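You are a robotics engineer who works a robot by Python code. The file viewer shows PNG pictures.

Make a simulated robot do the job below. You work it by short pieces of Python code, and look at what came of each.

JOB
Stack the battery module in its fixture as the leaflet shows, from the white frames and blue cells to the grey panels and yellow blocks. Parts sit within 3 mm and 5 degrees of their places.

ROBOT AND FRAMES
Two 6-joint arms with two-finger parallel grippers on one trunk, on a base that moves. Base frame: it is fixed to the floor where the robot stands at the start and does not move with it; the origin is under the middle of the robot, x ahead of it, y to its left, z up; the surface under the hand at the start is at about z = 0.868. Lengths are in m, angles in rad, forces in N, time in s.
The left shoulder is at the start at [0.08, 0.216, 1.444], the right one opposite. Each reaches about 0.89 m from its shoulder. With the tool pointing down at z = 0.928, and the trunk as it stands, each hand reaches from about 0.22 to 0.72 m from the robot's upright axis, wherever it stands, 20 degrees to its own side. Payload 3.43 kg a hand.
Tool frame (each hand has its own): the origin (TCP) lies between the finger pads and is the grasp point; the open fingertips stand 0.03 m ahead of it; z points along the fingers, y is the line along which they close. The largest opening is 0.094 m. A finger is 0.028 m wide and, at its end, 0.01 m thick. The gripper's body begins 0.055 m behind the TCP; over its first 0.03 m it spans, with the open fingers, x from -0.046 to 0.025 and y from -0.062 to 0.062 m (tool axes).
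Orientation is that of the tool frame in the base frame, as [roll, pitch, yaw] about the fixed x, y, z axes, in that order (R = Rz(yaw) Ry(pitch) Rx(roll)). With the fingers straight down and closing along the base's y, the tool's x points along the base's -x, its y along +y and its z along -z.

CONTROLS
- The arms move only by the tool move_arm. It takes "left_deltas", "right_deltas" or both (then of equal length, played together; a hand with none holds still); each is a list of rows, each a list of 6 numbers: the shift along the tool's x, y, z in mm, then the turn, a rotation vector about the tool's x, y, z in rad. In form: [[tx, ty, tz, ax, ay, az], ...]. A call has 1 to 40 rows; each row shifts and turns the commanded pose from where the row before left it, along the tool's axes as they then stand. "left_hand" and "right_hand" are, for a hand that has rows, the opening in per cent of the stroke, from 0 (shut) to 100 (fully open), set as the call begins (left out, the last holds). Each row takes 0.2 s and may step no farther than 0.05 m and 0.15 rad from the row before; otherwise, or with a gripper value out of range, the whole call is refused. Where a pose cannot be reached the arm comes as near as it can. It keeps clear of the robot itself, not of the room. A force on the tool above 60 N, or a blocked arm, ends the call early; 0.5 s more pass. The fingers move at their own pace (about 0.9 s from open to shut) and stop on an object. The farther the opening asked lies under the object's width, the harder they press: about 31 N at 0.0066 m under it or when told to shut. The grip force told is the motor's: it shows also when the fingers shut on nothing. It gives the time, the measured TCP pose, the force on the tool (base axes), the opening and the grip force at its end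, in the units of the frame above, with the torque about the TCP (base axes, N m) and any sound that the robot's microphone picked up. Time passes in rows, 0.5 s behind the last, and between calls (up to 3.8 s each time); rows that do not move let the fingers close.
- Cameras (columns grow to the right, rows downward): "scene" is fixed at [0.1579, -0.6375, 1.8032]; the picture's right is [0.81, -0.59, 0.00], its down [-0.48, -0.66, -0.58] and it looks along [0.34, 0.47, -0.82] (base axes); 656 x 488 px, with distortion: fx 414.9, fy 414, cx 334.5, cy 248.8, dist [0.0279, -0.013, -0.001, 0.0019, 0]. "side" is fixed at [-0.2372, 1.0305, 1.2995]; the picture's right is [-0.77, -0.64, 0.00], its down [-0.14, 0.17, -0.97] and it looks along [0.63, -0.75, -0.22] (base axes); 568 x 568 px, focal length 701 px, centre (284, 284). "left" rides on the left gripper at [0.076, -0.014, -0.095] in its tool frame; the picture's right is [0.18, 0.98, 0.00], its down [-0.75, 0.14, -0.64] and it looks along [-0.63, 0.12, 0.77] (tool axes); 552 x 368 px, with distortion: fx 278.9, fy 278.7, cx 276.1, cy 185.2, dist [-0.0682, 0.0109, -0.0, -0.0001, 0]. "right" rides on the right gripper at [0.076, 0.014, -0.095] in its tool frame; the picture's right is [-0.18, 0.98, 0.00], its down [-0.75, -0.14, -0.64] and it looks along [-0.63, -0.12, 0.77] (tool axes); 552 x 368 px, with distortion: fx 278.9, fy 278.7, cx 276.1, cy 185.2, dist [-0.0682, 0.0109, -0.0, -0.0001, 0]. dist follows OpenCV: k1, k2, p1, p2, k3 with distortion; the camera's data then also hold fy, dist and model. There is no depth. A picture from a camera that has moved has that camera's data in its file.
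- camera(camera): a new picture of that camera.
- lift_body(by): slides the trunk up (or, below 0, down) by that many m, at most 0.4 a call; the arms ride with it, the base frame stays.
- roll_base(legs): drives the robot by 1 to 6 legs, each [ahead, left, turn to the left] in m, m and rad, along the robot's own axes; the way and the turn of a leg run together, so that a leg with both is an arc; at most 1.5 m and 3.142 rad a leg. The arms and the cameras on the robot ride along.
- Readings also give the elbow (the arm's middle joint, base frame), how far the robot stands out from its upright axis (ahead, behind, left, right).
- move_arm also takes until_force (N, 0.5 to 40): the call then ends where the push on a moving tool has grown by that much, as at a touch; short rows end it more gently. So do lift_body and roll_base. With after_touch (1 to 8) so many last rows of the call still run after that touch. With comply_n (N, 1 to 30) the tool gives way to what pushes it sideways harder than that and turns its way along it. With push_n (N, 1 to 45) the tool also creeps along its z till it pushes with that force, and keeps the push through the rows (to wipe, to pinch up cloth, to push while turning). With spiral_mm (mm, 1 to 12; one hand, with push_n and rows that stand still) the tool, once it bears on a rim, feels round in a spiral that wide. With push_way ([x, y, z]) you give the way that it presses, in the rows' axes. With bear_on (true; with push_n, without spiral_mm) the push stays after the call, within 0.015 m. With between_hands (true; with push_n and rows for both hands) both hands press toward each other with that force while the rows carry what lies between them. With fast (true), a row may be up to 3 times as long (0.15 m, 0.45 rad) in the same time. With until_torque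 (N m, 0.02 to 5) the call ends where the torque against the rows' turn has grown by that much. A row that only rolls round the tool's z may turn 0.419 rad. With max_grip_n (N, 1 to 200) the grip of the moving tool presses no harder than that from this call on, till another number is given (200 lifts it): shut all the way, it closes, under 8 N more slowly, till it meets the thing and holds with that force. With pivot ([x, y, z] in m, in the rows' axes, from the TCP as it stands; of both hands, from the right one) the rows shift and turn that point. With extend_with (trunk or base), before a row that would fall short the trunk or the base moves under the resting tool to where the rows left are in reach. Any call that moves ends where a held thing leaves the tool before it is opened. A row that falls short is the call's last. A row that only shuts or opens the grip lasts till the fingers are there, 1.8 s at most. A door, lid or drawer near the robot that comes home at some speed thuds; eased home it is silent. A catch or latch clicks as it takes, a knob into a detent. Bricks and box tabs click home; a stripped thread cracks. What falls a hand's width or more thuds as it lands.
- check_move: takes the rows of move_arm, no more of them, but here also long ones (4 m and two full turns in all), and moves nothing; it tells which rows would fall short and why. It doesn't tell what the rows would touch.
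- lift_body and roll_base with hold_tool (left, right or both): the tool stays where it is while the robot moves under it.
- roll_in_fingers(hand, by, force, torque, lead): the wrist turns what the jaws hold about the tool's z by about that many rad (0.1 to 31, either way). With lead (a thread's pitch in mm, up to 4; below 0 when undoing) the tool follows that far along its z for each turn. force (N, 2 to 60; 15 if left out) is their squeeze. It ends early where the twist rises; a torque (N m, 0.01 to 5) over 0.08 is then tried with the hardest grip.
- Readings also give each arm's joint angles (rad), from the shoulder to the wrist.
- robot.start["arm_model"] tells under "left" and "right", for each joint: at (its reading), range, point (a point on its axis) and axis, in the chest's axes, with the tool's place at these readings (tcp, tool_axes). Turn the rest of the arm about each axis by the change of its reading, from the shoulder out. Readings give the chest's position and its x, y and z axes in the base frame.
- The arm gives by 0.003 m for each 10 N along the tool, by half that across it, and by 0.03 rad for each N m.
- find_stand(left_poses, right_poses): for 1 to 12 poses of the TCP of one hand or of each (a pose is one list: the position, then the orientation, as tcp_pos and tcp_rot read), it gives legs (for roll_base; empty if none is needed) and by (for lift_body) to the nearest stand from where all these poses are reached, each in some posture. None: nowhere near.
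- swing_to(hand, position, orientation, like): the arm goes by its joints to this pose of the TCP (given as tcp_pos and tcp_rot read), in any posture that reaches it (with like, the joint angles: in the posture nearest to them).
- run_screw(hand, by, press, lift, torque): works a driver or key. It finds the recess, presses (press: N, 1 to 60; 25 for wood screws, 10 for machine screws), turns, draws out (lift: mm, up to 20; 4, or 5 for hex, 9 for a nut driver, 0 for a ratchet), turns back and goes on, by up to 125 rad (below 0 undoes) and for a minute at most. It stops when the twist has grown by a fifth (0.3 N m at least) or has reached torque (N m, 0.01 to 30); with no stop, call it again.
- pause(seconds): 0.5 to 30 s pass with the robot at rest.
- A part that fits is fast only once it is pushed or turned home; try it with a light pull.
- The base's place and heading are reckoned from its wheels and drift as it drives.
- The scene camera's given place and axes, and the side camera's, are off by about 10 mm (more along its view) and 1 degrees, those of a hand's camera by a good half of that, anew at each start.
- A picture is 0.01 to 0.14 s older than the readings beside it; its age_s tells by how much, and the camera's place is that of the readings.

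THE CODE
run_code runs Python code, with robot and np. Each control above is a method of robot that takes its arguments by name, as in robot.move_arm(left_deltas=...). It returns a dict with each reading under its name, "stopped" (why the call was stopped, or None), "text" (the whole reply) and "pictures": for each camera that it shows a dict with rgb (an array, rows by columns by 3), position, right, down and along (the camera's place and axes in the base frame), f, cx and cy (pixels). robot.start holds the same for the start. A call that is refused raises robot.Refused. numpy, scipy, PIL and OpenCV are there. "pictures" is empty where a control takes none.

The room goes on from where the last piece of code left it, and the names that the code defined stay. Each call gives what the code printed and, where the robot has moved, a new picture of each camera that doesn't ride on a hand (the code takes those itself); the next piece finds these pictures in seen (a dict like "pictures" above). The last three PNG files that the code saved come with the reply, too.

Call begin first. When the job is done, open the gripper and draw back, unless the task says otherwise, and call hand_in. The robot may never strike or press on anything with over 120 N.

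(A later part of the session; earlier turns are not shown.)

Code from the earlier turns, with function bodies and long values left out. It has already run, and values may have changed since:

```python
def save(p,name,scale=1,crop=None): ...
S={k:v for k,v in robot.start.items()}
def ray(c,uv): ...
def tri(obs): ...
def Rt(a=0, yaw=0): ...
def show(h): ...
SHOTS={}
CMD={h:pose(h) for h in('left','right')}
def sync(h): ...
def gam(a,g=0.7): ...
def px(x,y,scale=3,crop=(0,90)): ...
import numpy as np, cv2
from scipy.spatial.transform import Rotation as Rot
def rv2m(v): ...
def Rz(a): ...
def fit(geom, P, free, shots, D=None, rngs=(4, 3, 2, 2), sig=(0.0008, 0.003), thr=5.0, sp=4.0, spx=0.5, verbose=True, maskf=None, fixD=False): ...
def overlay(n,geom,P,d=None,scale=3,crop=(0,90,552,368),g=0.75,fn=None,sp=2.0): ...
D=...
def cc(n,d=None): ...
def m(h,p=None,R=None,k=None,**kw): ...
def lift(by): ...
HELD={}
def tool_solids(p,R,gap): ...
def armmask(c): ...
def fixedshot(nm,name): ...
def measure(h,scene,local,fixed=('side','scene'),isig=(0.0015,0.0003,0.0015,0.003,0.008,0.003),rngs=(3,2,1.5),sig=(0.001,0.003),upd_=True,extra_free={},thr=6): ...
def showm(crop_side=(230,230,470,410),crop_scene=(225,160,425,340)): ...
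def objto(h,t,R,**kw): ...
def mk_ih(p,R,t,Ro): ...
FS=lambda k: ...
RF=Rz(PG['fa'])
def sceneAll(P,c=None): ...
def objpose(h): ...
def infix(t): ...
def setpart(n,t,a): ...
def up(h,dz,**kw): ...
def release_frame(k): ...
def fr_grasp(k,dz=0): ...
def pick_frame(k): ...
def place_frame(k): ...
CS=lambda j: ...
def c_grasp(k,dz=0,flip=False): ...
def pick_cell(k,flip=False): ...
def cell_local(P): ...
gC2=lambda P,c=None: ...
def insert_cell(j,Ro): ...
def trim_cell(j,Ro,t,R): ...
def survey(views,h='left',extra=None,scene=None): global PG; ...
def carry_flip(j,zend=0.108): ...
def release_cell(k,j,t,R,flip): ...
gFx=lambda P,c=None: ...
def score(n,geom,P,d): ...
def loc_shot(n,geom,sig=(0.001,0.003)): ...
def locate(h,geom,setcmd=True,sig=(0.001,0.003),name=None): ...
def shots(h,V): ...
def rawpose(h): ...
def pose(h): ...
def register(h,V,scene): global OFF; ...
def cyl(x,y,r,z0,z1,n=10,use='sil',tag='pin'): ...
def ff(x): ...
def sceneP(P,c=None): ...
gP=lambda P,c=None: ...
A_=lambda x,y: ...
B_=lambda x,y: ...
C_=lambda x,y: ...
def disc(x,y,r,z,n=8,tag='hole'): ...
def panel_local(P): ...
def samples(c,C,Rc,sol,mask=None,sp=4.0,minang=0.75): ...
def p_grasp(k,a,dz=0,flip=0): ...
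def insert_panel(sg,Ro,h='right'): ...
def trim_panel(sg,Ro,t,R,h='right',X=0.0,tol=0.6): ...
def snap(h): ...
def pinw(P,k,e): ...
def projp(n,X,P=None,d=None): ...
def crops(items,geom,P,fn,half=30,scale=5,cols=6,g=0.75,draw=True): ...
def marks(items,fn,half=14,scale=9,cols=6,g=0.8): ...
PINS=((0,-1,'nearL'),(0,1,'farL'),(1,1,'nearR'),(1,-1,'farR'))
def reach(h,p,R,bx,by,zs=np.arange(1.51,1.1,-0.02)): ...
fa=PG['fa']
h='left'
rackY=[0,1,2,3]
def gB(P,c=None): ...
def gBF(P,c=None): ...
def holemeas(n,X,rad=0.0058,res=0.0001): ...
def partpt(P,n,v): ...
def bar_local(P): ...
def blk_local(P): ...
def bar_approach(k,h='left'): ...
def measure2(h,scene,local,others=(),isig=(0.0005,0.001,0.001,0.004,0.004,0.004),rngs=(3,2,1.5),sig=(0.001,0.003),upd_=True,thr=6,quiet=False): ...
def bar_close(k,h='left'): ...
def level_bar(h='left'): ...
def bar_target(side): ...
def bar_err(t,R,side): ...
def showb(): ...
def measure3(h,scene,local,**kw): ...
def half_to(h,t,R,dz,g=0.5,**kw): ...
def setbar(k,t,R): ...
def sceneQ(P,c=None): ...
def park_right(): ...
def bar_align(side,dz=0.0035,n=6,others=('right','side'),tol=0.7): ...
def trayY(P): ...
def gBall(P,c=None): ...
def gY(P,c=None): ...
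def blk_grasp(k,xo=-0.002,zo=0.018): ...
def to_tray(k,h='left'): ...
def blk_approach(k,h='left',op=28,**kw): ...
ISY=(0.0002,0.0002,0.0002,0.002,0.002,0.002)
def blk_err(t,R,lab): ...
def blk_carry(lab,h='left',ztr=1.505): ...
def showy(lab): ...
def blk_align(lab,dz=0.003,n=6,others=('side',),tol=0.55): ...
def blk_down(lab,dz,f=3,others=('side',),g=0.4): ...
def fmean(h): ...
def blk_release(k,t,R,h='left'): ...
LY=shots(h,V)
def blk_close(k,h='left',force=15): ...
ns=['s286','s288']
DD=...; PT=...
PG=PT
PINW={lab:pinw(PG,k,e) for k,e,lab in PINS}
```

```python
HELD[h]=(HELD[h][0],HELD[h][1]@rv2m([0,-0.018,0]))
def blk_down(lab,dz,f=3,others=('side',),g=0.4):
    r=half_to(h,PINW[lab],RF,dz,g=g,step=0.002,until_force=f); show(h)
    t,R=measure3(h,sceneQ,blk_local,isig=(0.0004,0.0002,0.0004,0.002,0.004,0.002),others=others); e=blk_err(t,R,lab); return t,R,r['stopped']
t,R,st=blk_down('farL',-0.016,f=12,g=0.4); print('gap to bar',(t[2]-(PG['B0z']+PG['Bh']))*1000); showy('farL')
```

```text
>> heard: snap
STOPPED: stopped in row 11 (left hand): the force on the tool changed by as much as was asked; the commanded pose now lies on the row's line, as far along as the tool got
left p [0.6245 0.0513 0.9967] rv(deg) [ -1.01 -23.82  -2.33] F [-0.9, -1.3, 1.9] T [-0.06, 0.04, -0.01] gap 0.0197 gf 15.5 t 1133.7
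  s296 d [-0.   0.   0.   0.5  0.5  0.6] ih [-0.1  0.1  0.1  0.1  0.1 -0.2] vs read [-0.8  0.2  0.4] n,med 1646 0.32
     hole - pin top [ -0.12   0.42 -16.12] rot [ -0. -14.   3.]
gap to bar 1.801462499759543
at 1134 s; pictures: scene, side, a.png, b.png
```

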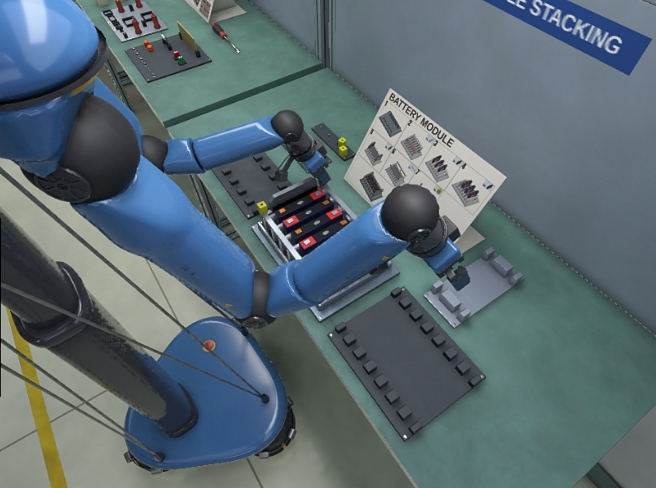

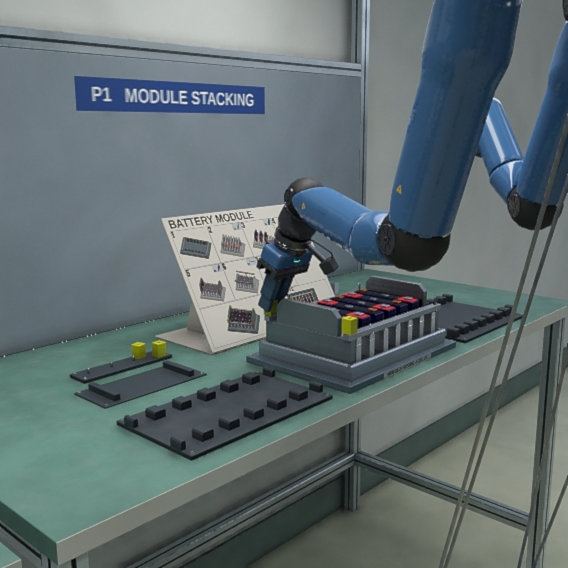

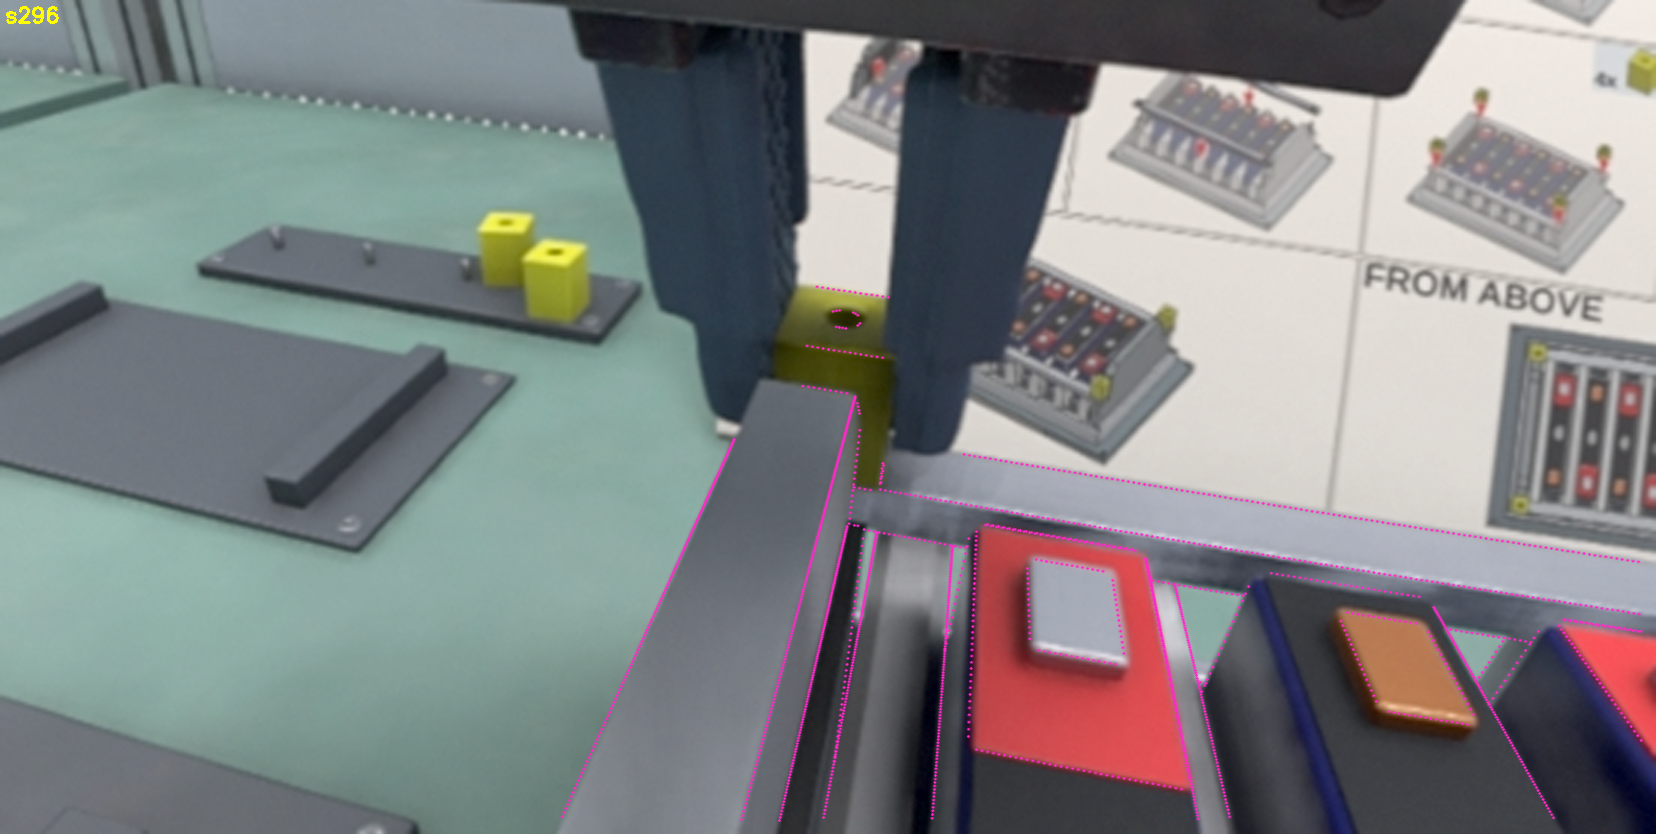

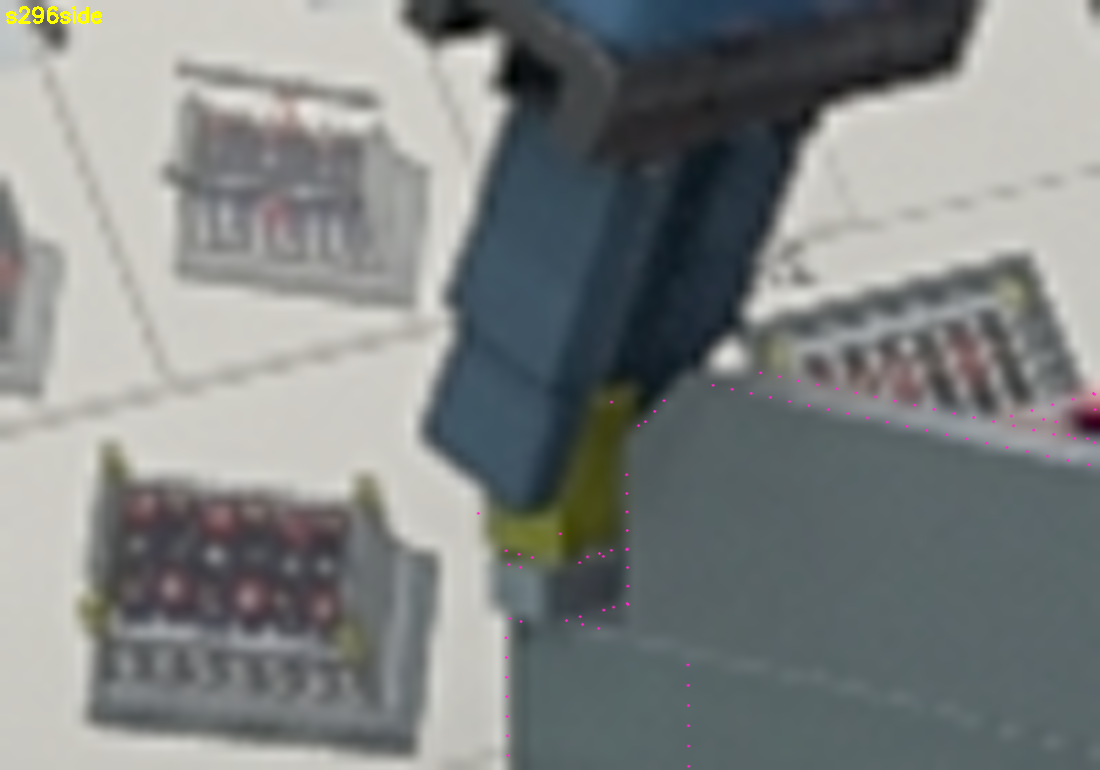

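```python
def pull_test(lab):
    r=m(h,CMD[h][0]+[0,0,0.003],step=0.001,until_force=3.5); t,R=measure3(h,sceneQ,blk_local,isig=ISY,others=('side',)); blk_err(t,R,lab); return t,R,r['stopped']
t,R,st=pull_test('farL'); assert st
blk_release(1,t,R)
print(tri([(cc('s288',np.r_[SHOTS['s288']['est'][0]-SHOTS['s288']['bp'][0],0,0,0]),px(720,488)),(cc('s181'),px(258,183,1,(0,0)))]))
c=cc('s256'); dr=np.array(ray(c,px(850,40))).ravel()[-3:]; C=c['position']
s_=(0.727+0.6*(C[2]-0.868)-C[0])/(dr[0]-0.6*dr[2]); print(C+s_*dr)
```

```text
>> heard: pop
STOPPED: stopped in row 4 (left hand): the force on the tool changed by as much as was asked; the commanded pose now lies on the row's line, as far along as the tool got
  s298 d [-0.  -0.   0.   0.5  0.   0.2] ih [-0.   0.   0.   0.1  0.1 -0. ] vs read [-1.1 -0.2  0.7] n,med 1663 0.31
     hole - pin top [  0.43   0.56 -15.75] rot [  1. -13.   2.]
left p [0.6254 0.0516 0.9963] rv(deg) [ -0.75 -23.71  -2.38] F [-0.5, -0.7, 0.5] T [0.01, 0.02, 0.01] gap 0.0275 gf 0.1 t 1136.7
(array([0.7465, 0.0987, 0.8651]), [array([-0.5,  0.6]), array([-0.5, -0.7])])
[0.7954 0.0934 0.982 ]
at 1140 s; pictures: scene, side
```

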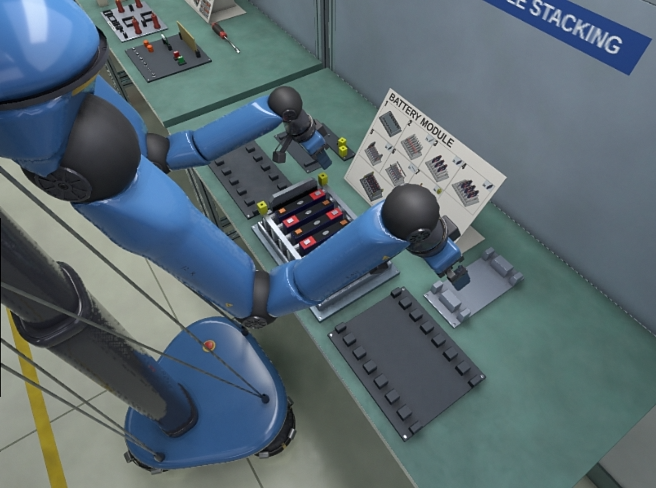

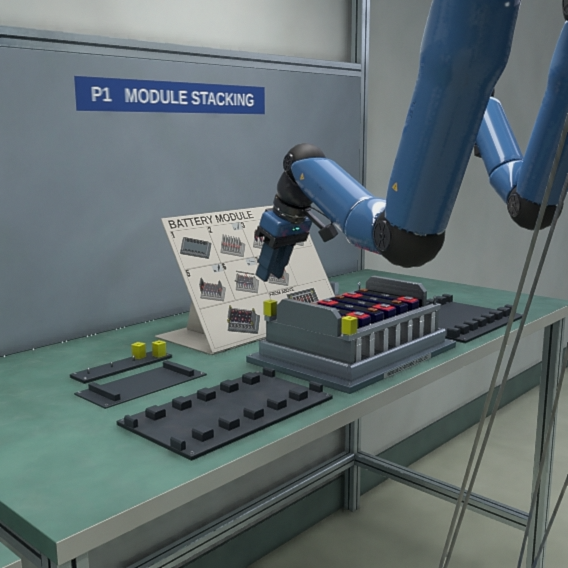

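```python
def blk_press(k,f=15,h='left',tl=0.0,yaw=None):
    Rv=Rt(tl,fa if yaw is None else yaw); top=partpt(PG,f'Y{k}',[0,0,PG['Yh']])
    m(h,top+[0,0,0.065],Rv,grip=0,max_grip_n=10); sync(h); _,s0=locate(h,sceneQ,sig=(0.0015,0.004))
    m(h,top+[0,0,0.036],Rv,step=0.006); _,s=locate(h,sceneQ); print((CMD[h][0]-top)*1000)
    r=m(h,top+[0,0,0.026],Rv,step=0.002,until_force=3); show(h); _,s=locate(h,sceneQ); print('touch',(CMD[h][0]-top)*1000)
    r=m(h,CMD[h][0]+[0,0,-0.009],step=0.001,until_force=f); show(h); _,s=locate(h,sceneQ); print('pressed',(CMD[h][0]-top)*1000)
    up(h,0.02,step=0.006); return s0,s
s0,s=blk_press(1); overlay(s0,sceneQ,PG,D[s0],fn='a.png'); overlay(s,sceneQ,PG,D[s],fn='b.png');
```

```text
s299 loc d [ 1.1 -0.1 -1.   0.9  6.9 -2.2] vs reading [ 1.1 -0.1 -1. ] n,med,score 824 0.3 510
  s300 loc d [ 0.1 -1.9 -0.7 -2.6 -1.9  2.7] vs reading [ 0.5 -0.5 -0.1] n,med,score 950 0.31 552
[ 0.0546 -1.8824 35.2904]
  >> heard: snap
STOPPED: stopped in row 6 (left hand): the force on the tool changed by as much as was asked; the commanded pose now lies on the row's line, as far along as the tool got
left p [0.6327 0.0528 1.0129] rv(deg) [-0.27 -0.17 -2.19] F [0.6, 0.5, 2.7] T [0.02, 0.06, 0.04] gap 0.0001 gf 24.8 t 1145.2
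  s301 loc d [ 0.5 -0.2 -0.3  2.5  0.5 -0.8] vs reading [ 0.5 -0.2 -0.3] n,med,score 993 0.37 561
touch [-0.5375  1.0314 30.2142]
STOPPED: stopped in row 10 (left hand): the force on the tool changed by as much as was asked; the commanded pose now lies on the row's line, as far along as the tool got
left p [0.6331 0.053  1.0129] rv(deg) [-0.21 -0.17 -2.19] F [-0.9, 0.2, 3.4] T [0.05, 0.06, 0.04] gap 0.0001 gf 24.0 t 1147.8
  s302 loc d [ 0.8 -0.3 -0.2  3.5  4.5 -1.2] vs reading [ 0.8 -0.3 -0.2] n,med,score 987 0.34 550
pressed [ 0.1992  1.0643 30.3156]
at 1150 s; pictures: scene, side, a.png, b.png
```

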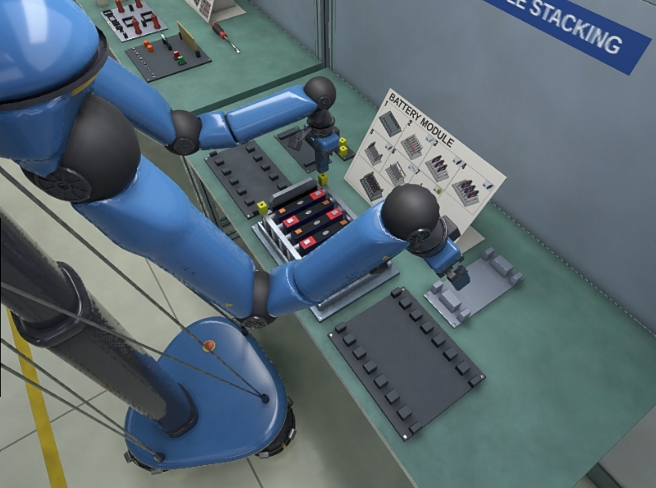

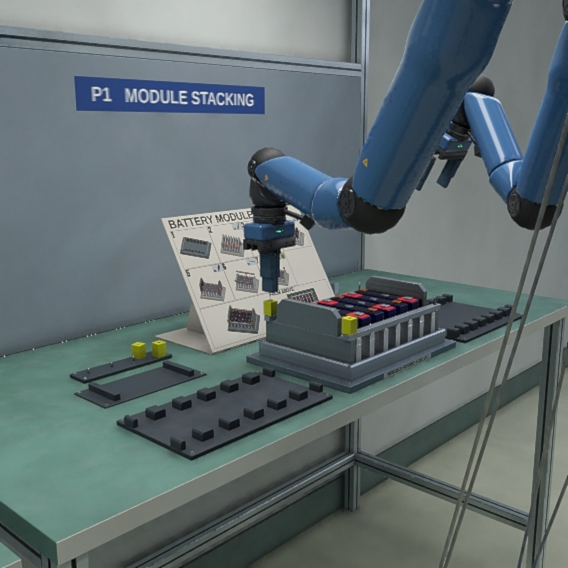

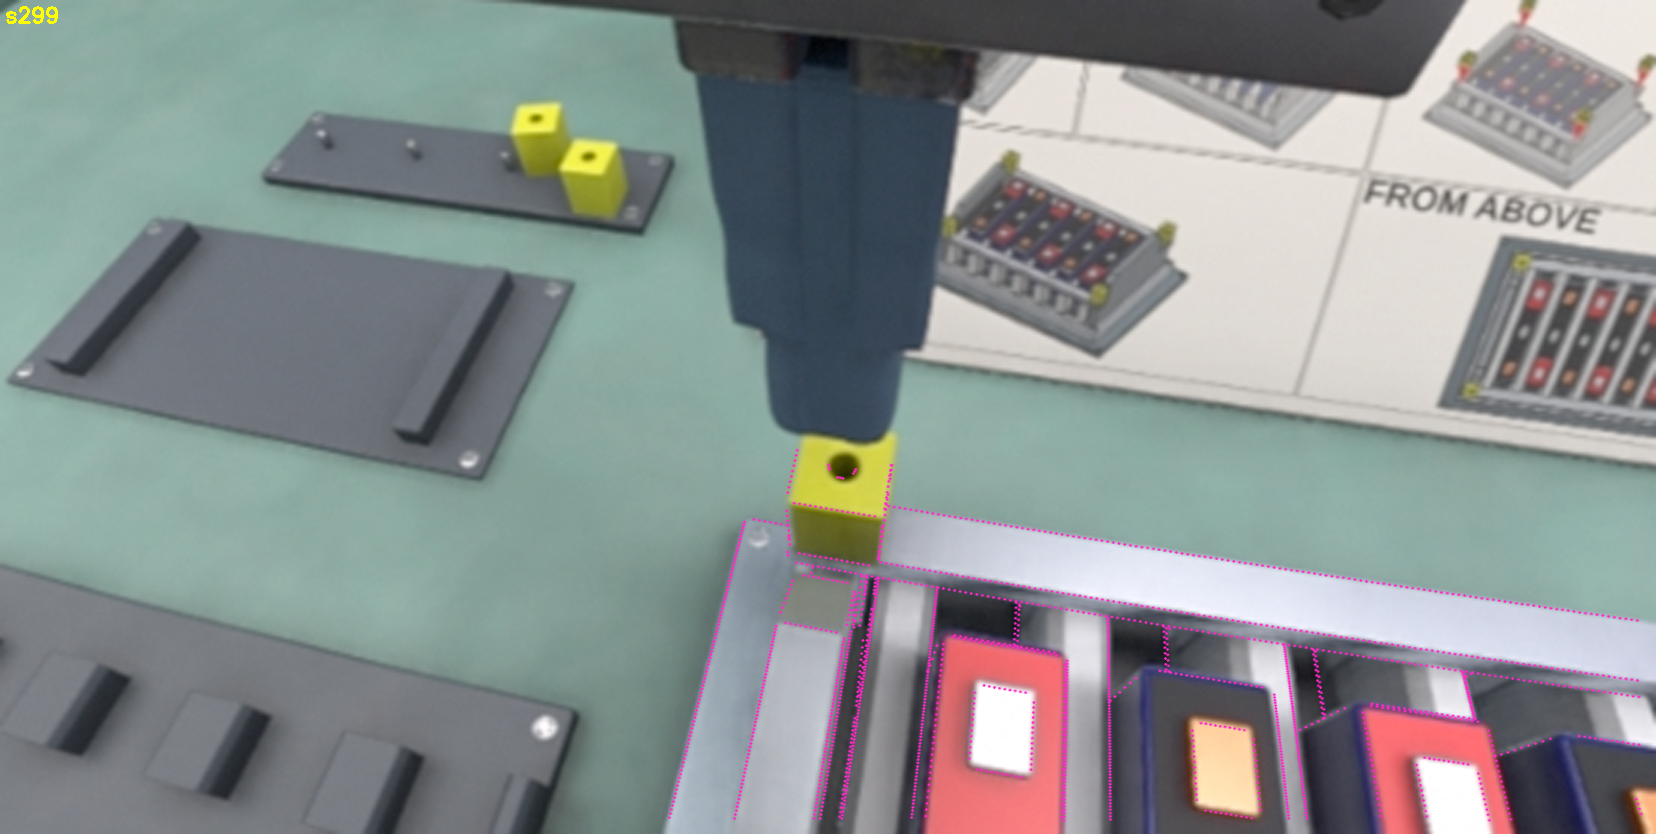

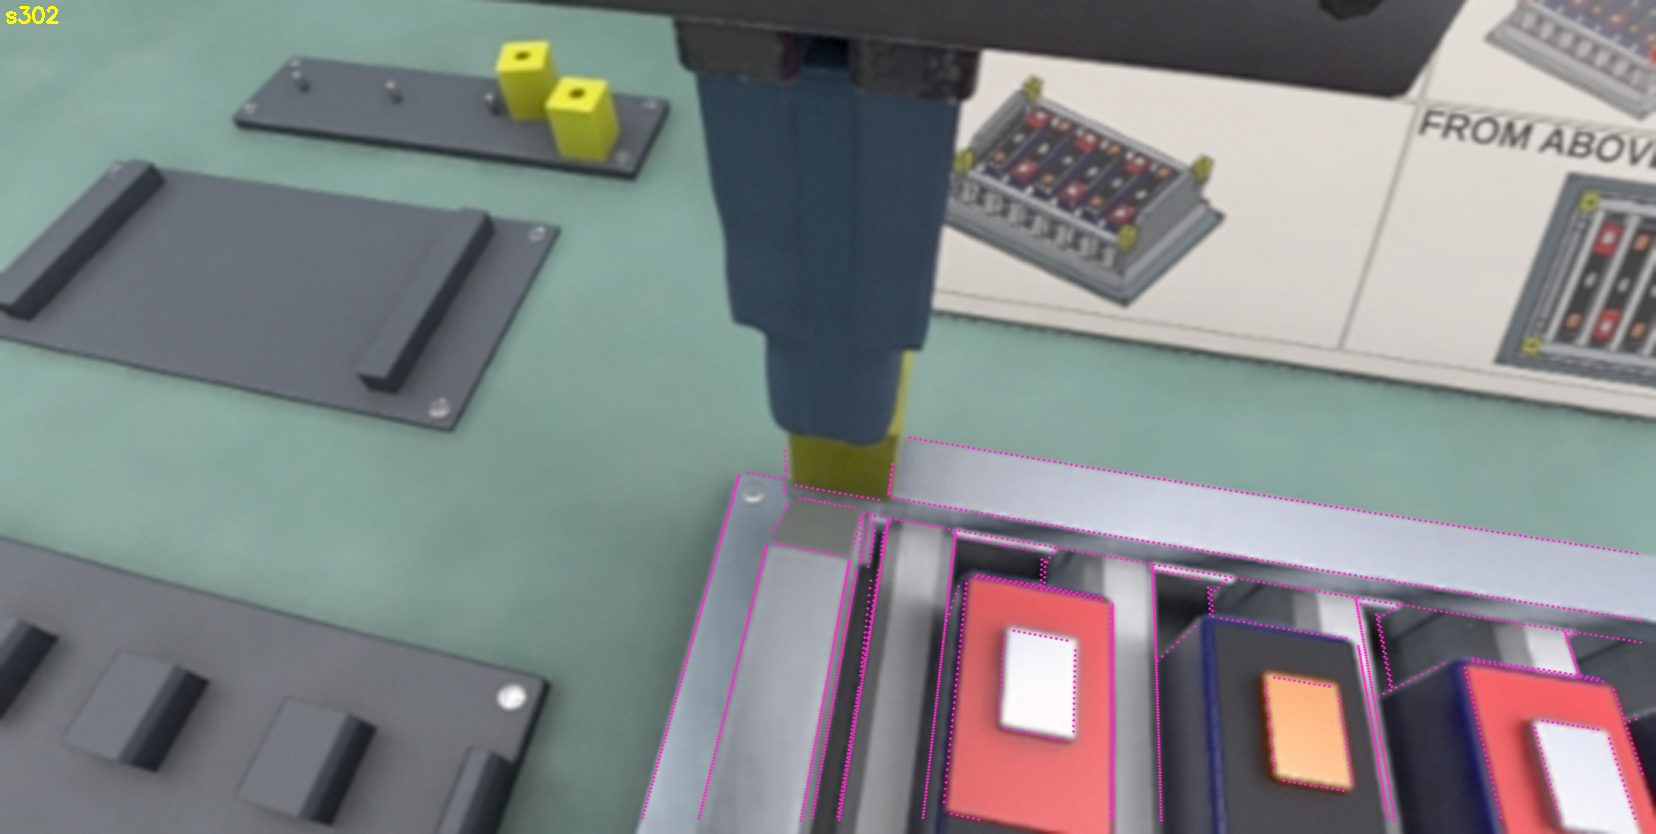

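```python
PG['Y1z']=PG['Y0z']
up(h,0.025); to_tray(3)
p,Rg,s=blk_approach(3,op=26,xo=-0.007); overlay(s,gY,PG,D[s],fn='a.png');
```

```text
trunk [-0.682, 0.158] None
  s303 loc d [ 1.  -1.7  1.   5.3 -0.1  3. ] vs reading [ 1.  -1.7  1. ] n,med,score 249 0.15 176
  s304 loc d [ 0.1  1.3 -0.8 -1.5  0.7  5.1] vs reading [-0.6 -1.2 -0.1] n,med,score 212 0.12 151
err [ 0.1  1.3 21.2]
  s305 loc d [ 1.2  0.1  0.   6.5 -2.7 -1.8] vs reading [ 1.  -1.2 -0.3] n,med,score 196 0.1 144
err [1.2 0.1 0. ] [ 6.5 -2.7 -1.8]
at 1163 s; pictures: scene, side, a.png
```

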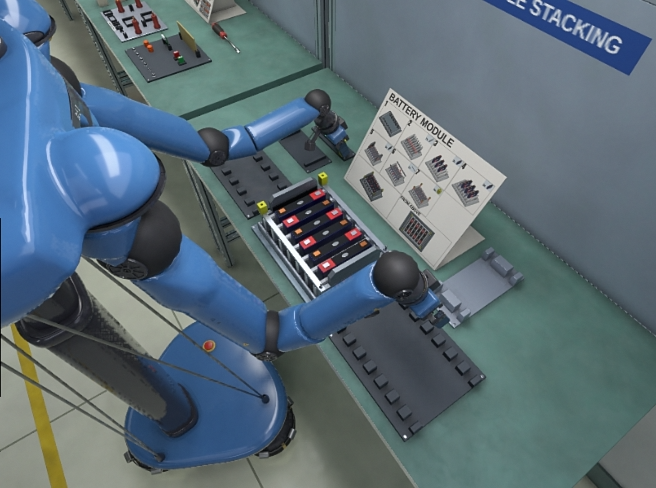

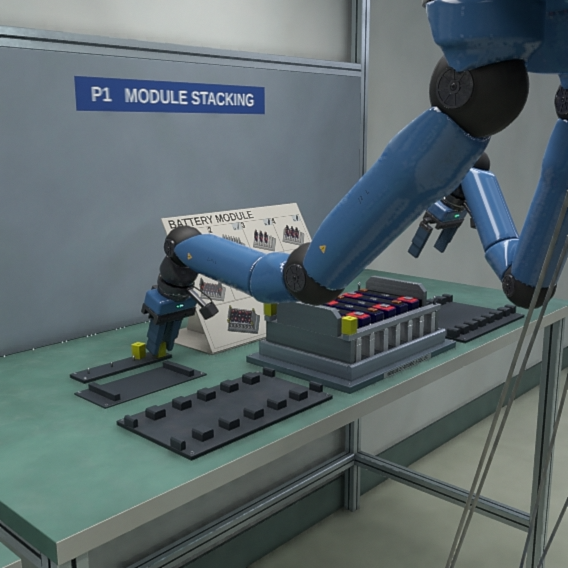

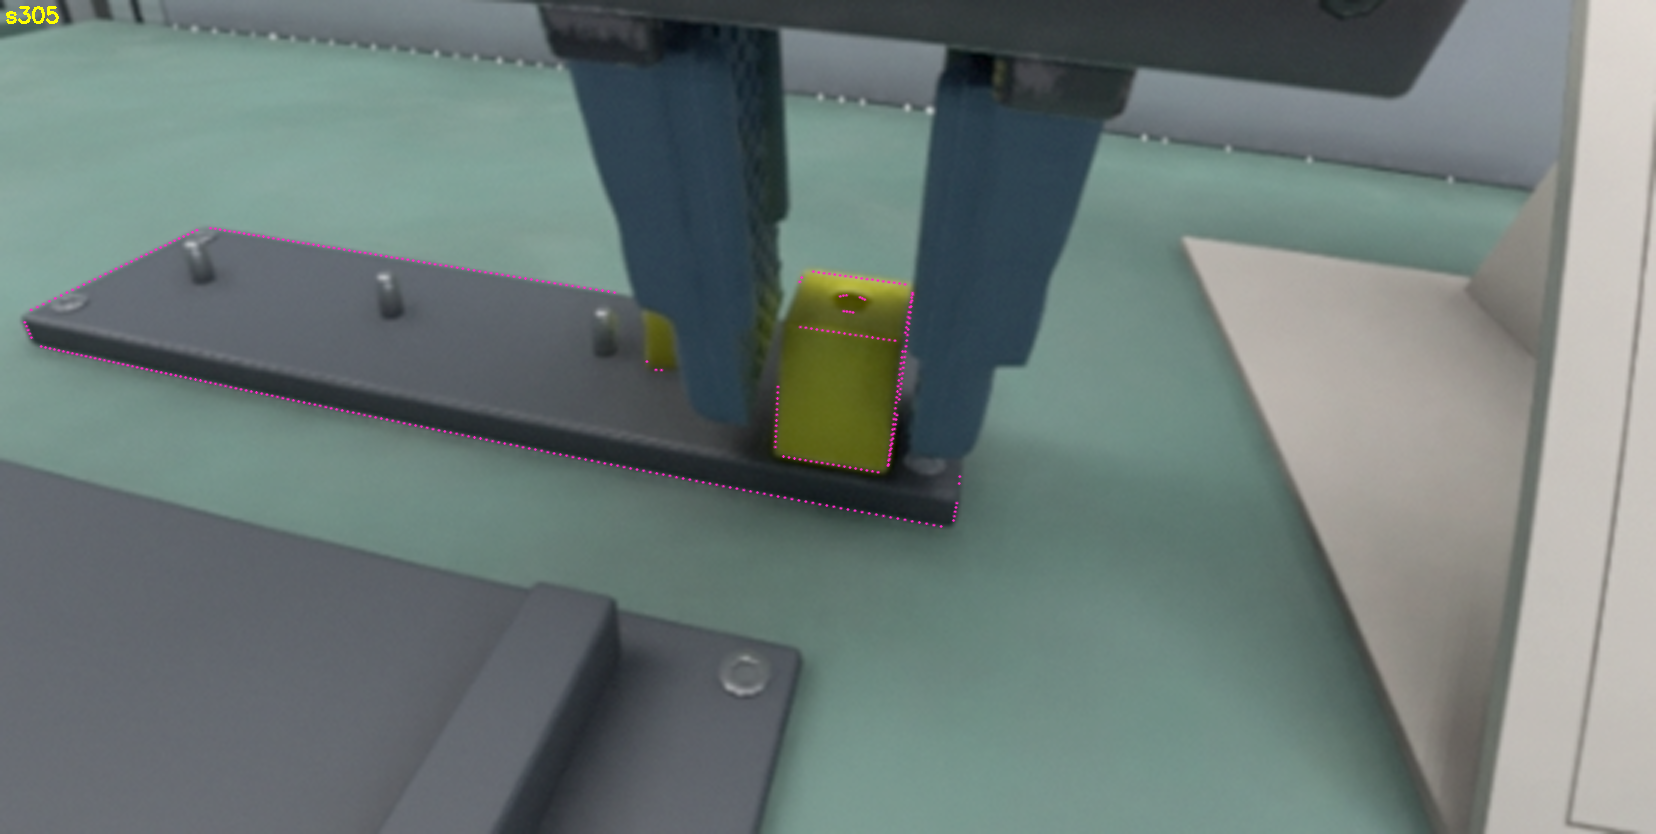

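```python
blk_close(3)
m(h,CMD[h][0]+[-0.02,0.02,0.01])
lift(1.505-S['chest position'][2])
m('right',[0.47,-0.74,1.22],Rt(0.5,-1.0)); show('right'); print(S['right_elbow'])
t,R=blk_carry('nearR'); print(S['left_elbow']); showy('nearR')
```

```text
left p [0.7974 0.1863 0.9089] rv(deg) [ -0.39 -22.86  -1.77] F [-0.1, 0.3, -0.2] T [0.01, 0.0, 0.01] gap 0.0191 gf 14.8 t 1165.4
  s306 d [-0.1  0.7 -0.3 -0.9 -0.4 -0.6] ih [ 0.1  0.1  0.2  0.2  0.1 -0.1] vs read [ 1.  -0.9 -0.3] n,med 223 0.08
[0.8108 0.1854 0.8681] [ 4.4504  0.0671 42.1476]
left p [0.798  0.1866 0.9434] rv(deg) [ -0.39 -22.86  -1.77] F [-0.2, -0.3, -0.4] T [-0.04, -0.02, -0.01] gap 0.0191 gf 14.9 t 1167.5
  s308 d [ 0.1 -0.1 -0.1  1.1  0.3  0.7] ih [ 0.1  0.   0.2 -0.   0.3  0. ] vs read [ 0.4 -2.  -0.8] n,med 358 0.14
[0.8109 0.1847 0.9023] [ 4.2434  0.0906 41.9844] [  9.1251   0.7418 -23.3042]
trunk [-0.837, 0.003] None
right p [ 0.4679 -0.7391  1.2201] rv(deg) [-14.06 -26.2  -55.97] F [-0.2, -0.5, -0.6] T [0.01, -0.01, 0.0] gap 0.0937 gf 0.1 t 1175.0
[0.274, -0.4199, 1.2411]
trunk [-0.837, 0.003] None
Traceback (most recent call last):
  File "code108", line 7, in blk_carry
    t0,_=objpose(h); objto(h,[0.70,0.19,max(t0[2],1.03)],RF,step=0.03); sync(h); objto(h,[p[0],p[1],1.02],RF,step=0.025); sync(h)
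                                                                                 ~~~~~^^^^^^^^^^^^^^^^^^^^^^^^^^^^^^^^^^
  File "code27", line 53, in objto
    ih=HELD[h]; Rr=R@ih[1].T; return m(h,t-Rr@ih[0],Rr,**kw)
                                     ~^^^^^^^^^^^^^^^^^^^^^^
  File "code23", line 6, in m
    p0,R0=CMD[h]; r=mv(h,p,R,**kw); p1,R1=CMD[h]
                    ~~^^^^^^^^^^^^
  File "code12", line 11, in mv
    if 'every row is in reach' not in t: raise RuntimeError(t)
                                         ^^^^^^^^^^^^^^^^^^^^^
RuntimeError: left hand would fall short: row 18, 19, 20, 21, 22 (row 18: the arm would meet the robot's body; short by 0.021 m and 0.0 rad; no clear posture reaches the last pose from here; it does with the base -0.071 m ahead and -0.071 to the left; it does with the tool turned by [-0.332, 0.384, -0.14] rad about the base axes; with extend_with the robot looks for a place from which the rows are in reach)
at 1178 s; pictures: scene, side
```

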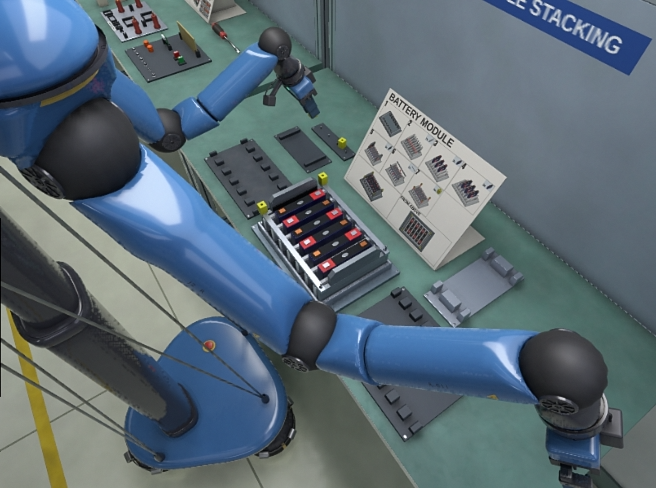

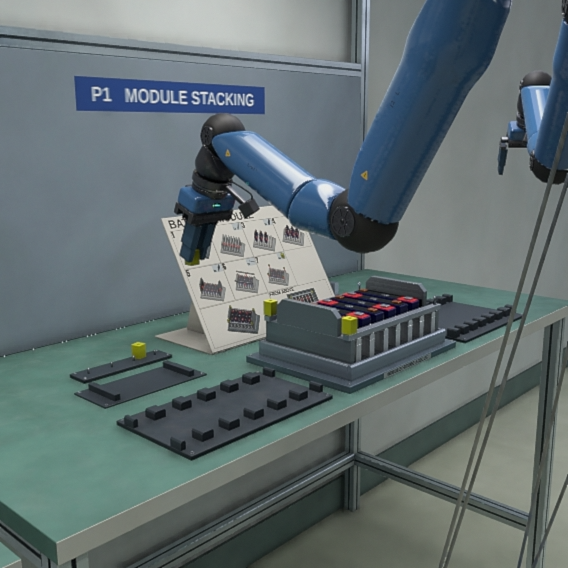

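```python
lift(1.45-S['chest position'][2]); t0,_=objpose(h); print(t0)
objto(h,[0.68,0.17,1.03],RF); sync(h); p=PINW['farR']
objto(h,[p[0],p[1],1.02],RF,step=0.025); sync(h); print(S['left_elbow'],S['left_joint angles'])
t,R=measure3(h,sceneQ,blk_local,isig=ISY,others=('side',)); blk_err(t,R,'farR')
objto(h,p+[0,0,0.010],RF,step=0.008,until_force=4)
t,R=measure3(h,sceneQ,blk_local,isig=ISY,others=('side',)); blk_err(t,R,'farR'); showy('farR')
```

```text
trunk [-0.782, 0.058] None
[0.7011 0.1888 1.01  ]
[0.321, 0.0153, 1.2115] [-0.878, 0.759, 0.0, 1.042, -0.293, -1.517, 0.801]
  s310 d [ 0.1 -0.1 -0.1  0.8  0.4  0.5] ih [-0.1  0.  -0.1  0.1  0.  -0. ] vs read [ 0.8 -1.1 -0.1] n,med 1505 0.33
     hole - pin top [-0.75  0.29 49.19] rot [ 2. -2. -2.]
   prelocate shift [ 1.   0.3 -2.1]
  s312 d [-0.  -0.   0.  -0.1  0.1 -0.3] ih [-0.2 -0.  -0.   0.1 -0.2  0. ] vs read [ 0.6 -0.4 -0.9] n,med 1636 0.3
     hole - pin top [0.86 0.29 7.98] rot [ 0. -1. -3.]
at 1188 s; pictures: scene, side, a.png, b.png
```

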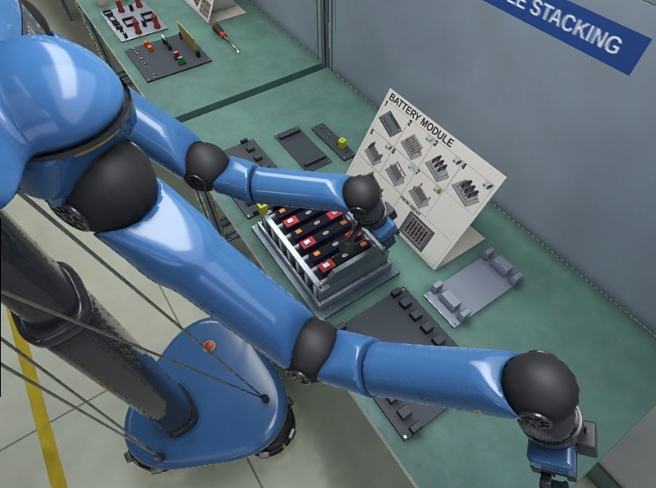

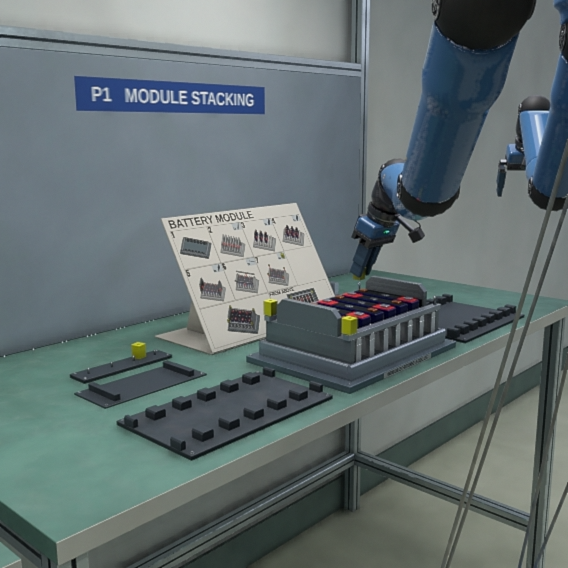

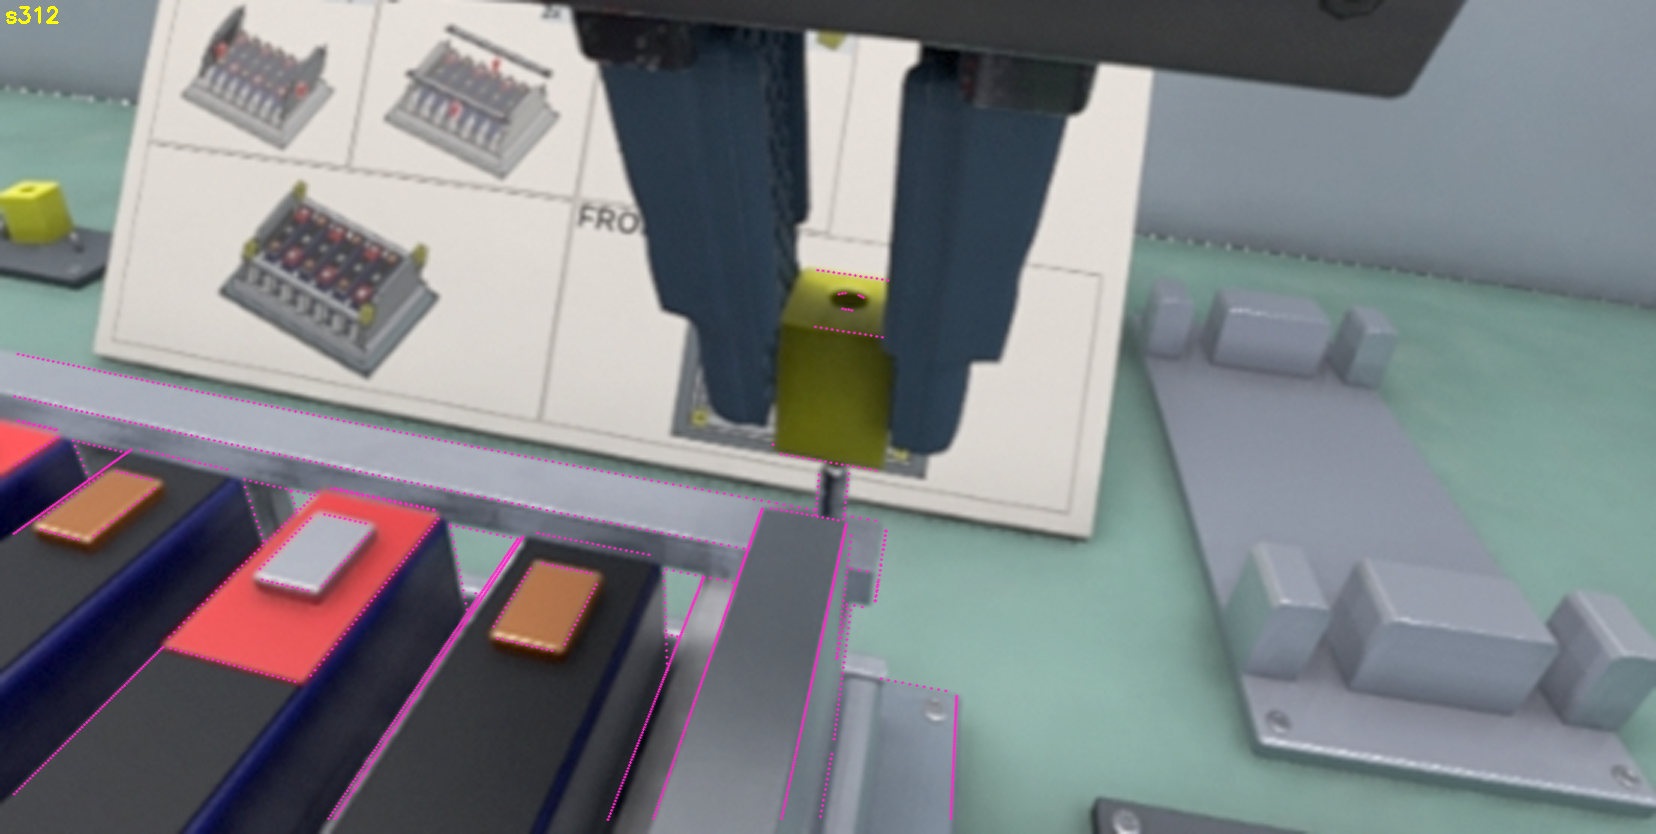

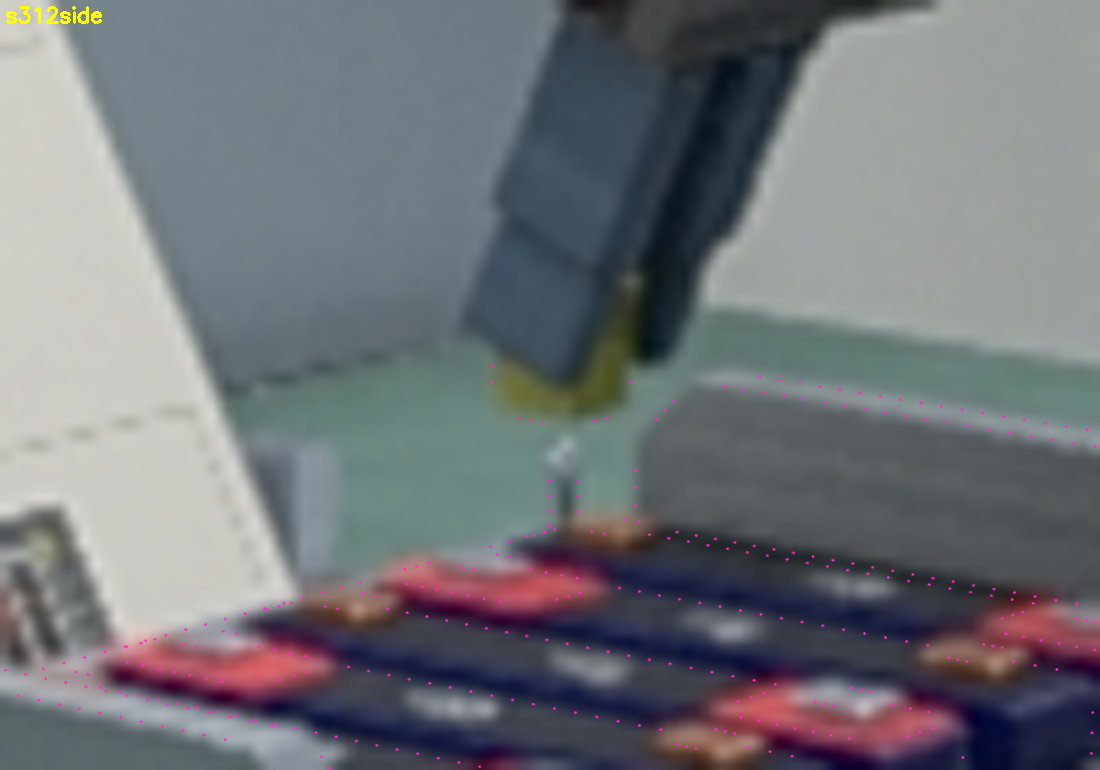

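```python
t,R=blk_align('farR')
n,geom,PP,sh=measure.last
def outline(n,t,R,fn='a.png',lab=None):
    c=SHOTS[n]; w=PG['Yw']/2; H=PG['Yh']; sc=10; x0,y0=235,165
    Vb=np.array([[x,y,z] for z in(0,H) for x,y in((-w,-w),(-w,w),(w,w),(w,-w))])@R.T+t
    d=np.r_[c['est'][0]-c['bp'][0],Rot.from_matrix(c['est'][1]@c['bp'][1].T).as_rotvec()]
    im=cv2.resize(np.ascontiguousarray(gam(c['rgb'][::-1,::-1][y0:y0+110,x0:x0+90],0.7)),None,fx=sc,fy=sc,interpolation=cv2.INTER_CUBIC)
    def q(X): return ((np.array([551,367])-projp(n,X,d=d)-[x0,y0]+0.5)*sc-0.5).round().astype(int)
    U=q(Vb)
    for a,b in((0,1),(0,4),(1,5),(4,5),(5,6),(6,7),(7,4)): cv2.line(im,tuple(map(int,U[a])),tuple(map(int,U[b])),(255,0,200),1)
    if lab:
        for e in(1,-1):
            U=q(np.array([PINW[lab]+RF[:,1]*e*0.003,PINW[lab]+RF[:,1]*e*0.003-[0,0,0.018]])); cv2.line(im,tuple(map(int,U[0])),tuple(map(int,U[1])),(0,255,0),1)
    save(im,fn)
outline(n,t,R,lab='farR')
```

```text
s314 d [0.  0.  0.  0.3 0.  0.5] ih [-0.  -0.1  0.2  0.2 -0.2 -0. ] vs read [ 0.7  0.9 -0.2] n,med 1600 0.29
     hole - pin top [ 0.15 -0.33  3.25] rot [ 1. -2.  6.]
at 1189 s; pictures: scene, side, a.png
```

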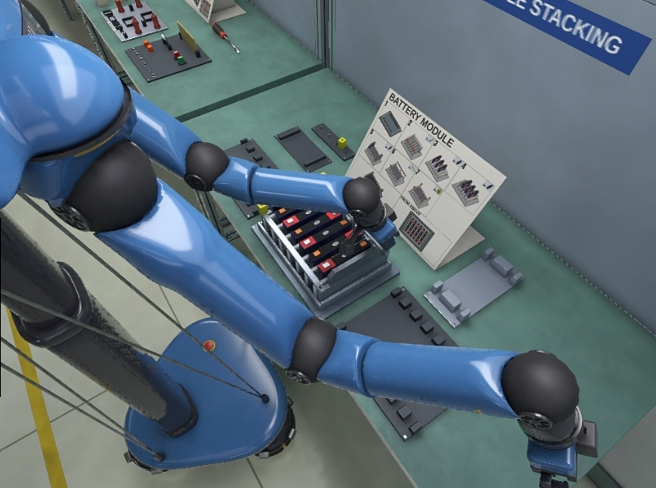

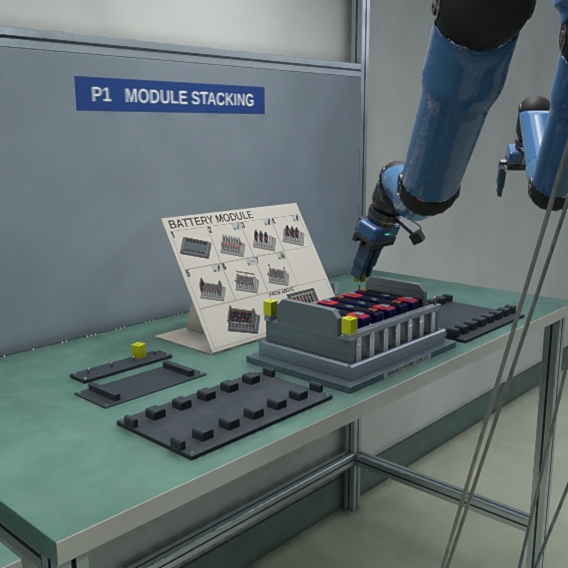

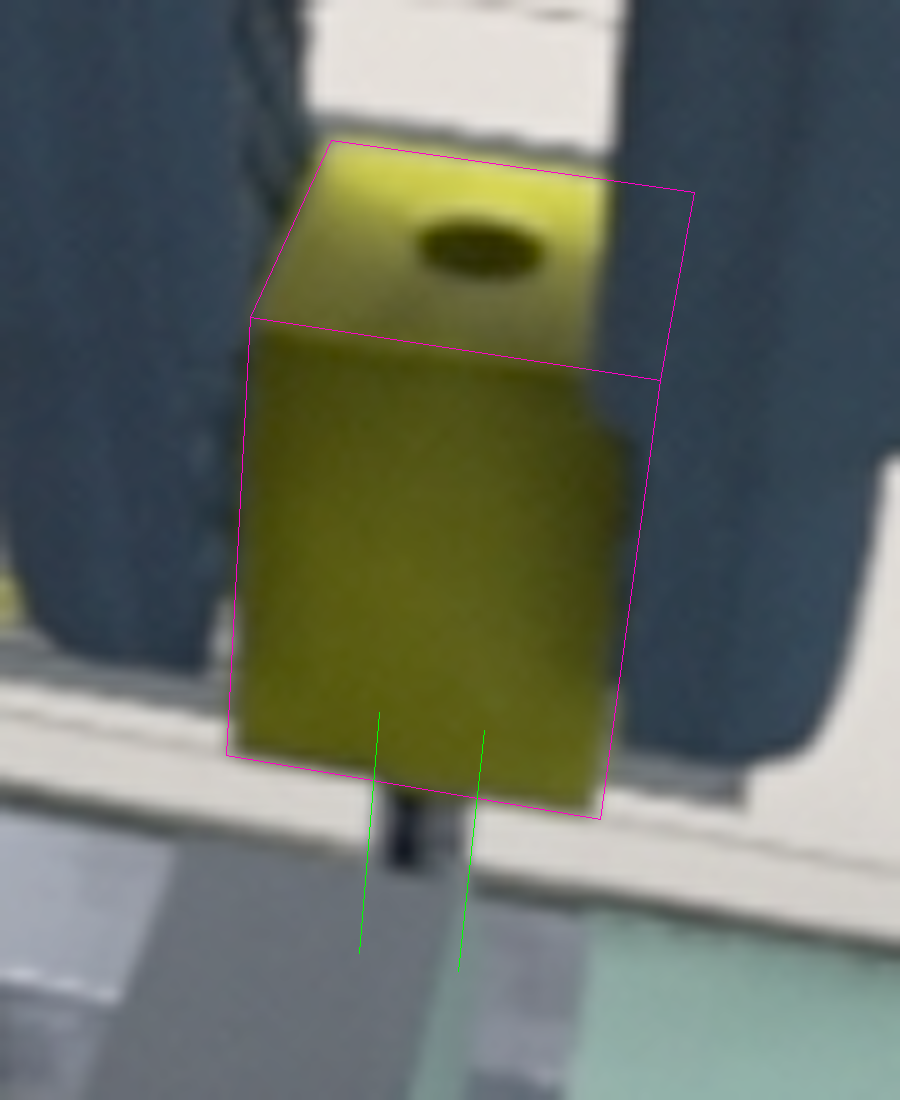

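```python
t,R,st=blk_down('farR',-0.010,f=4)
if not st:
    t,R,st=blk_down('farR',-0.015,f=12,g=0.4); print('gap to bar',(t[2]-(PG['B0z']+PG['Bh']))*1000)
showy('farR')
```

```text
left p [ 0.6085 -0.2321  1.0048] rv(deg) [ -0.57 -23.49  -2.08] F [2.3, 0.0, 0.7] T [0.03, -0.15, 0.04] gap 0.0191 gf 15.0 t 1191.3
  s316 d [ 0.   0.  -0.  -0.  -0.6  0.3] ih [-0.1 -0.   0.1  0.1 -0.3 -0.1] vs read [-0. -0.  0.] n,med 1558 0.3
     hole - pin top [ 0.29 -0.47 -6.4 ] rot [ 2. -6.  6.]
  >> heard: snap
left p [ 0.6083 -0.2321  0.9943] rv(deg) [ -0.65 -23.37  -2.2 ] F [1.5, 0.2, 8.0] T [0.06, 0.03, 0.1] gap 0.0191 gf 14.9 t 1193.9
   prelocate shift [-0.4  0.3  4.5]
  s318 d [-0.   0.   0.  -0.2 -0.9 -0.1] ih [-0.  -0.   0.2  0.1 -0.9 -0. ] vs read [-0.3  0.5  0.1] n,med 1563 0.4
     hole - pin top [ -0.1   -0.12 -16.62] rot [ -1. -10.   2.]
gap to bar 1.269379810801552
at 1194 s; pictures: scene, side, a.png, b.png
```

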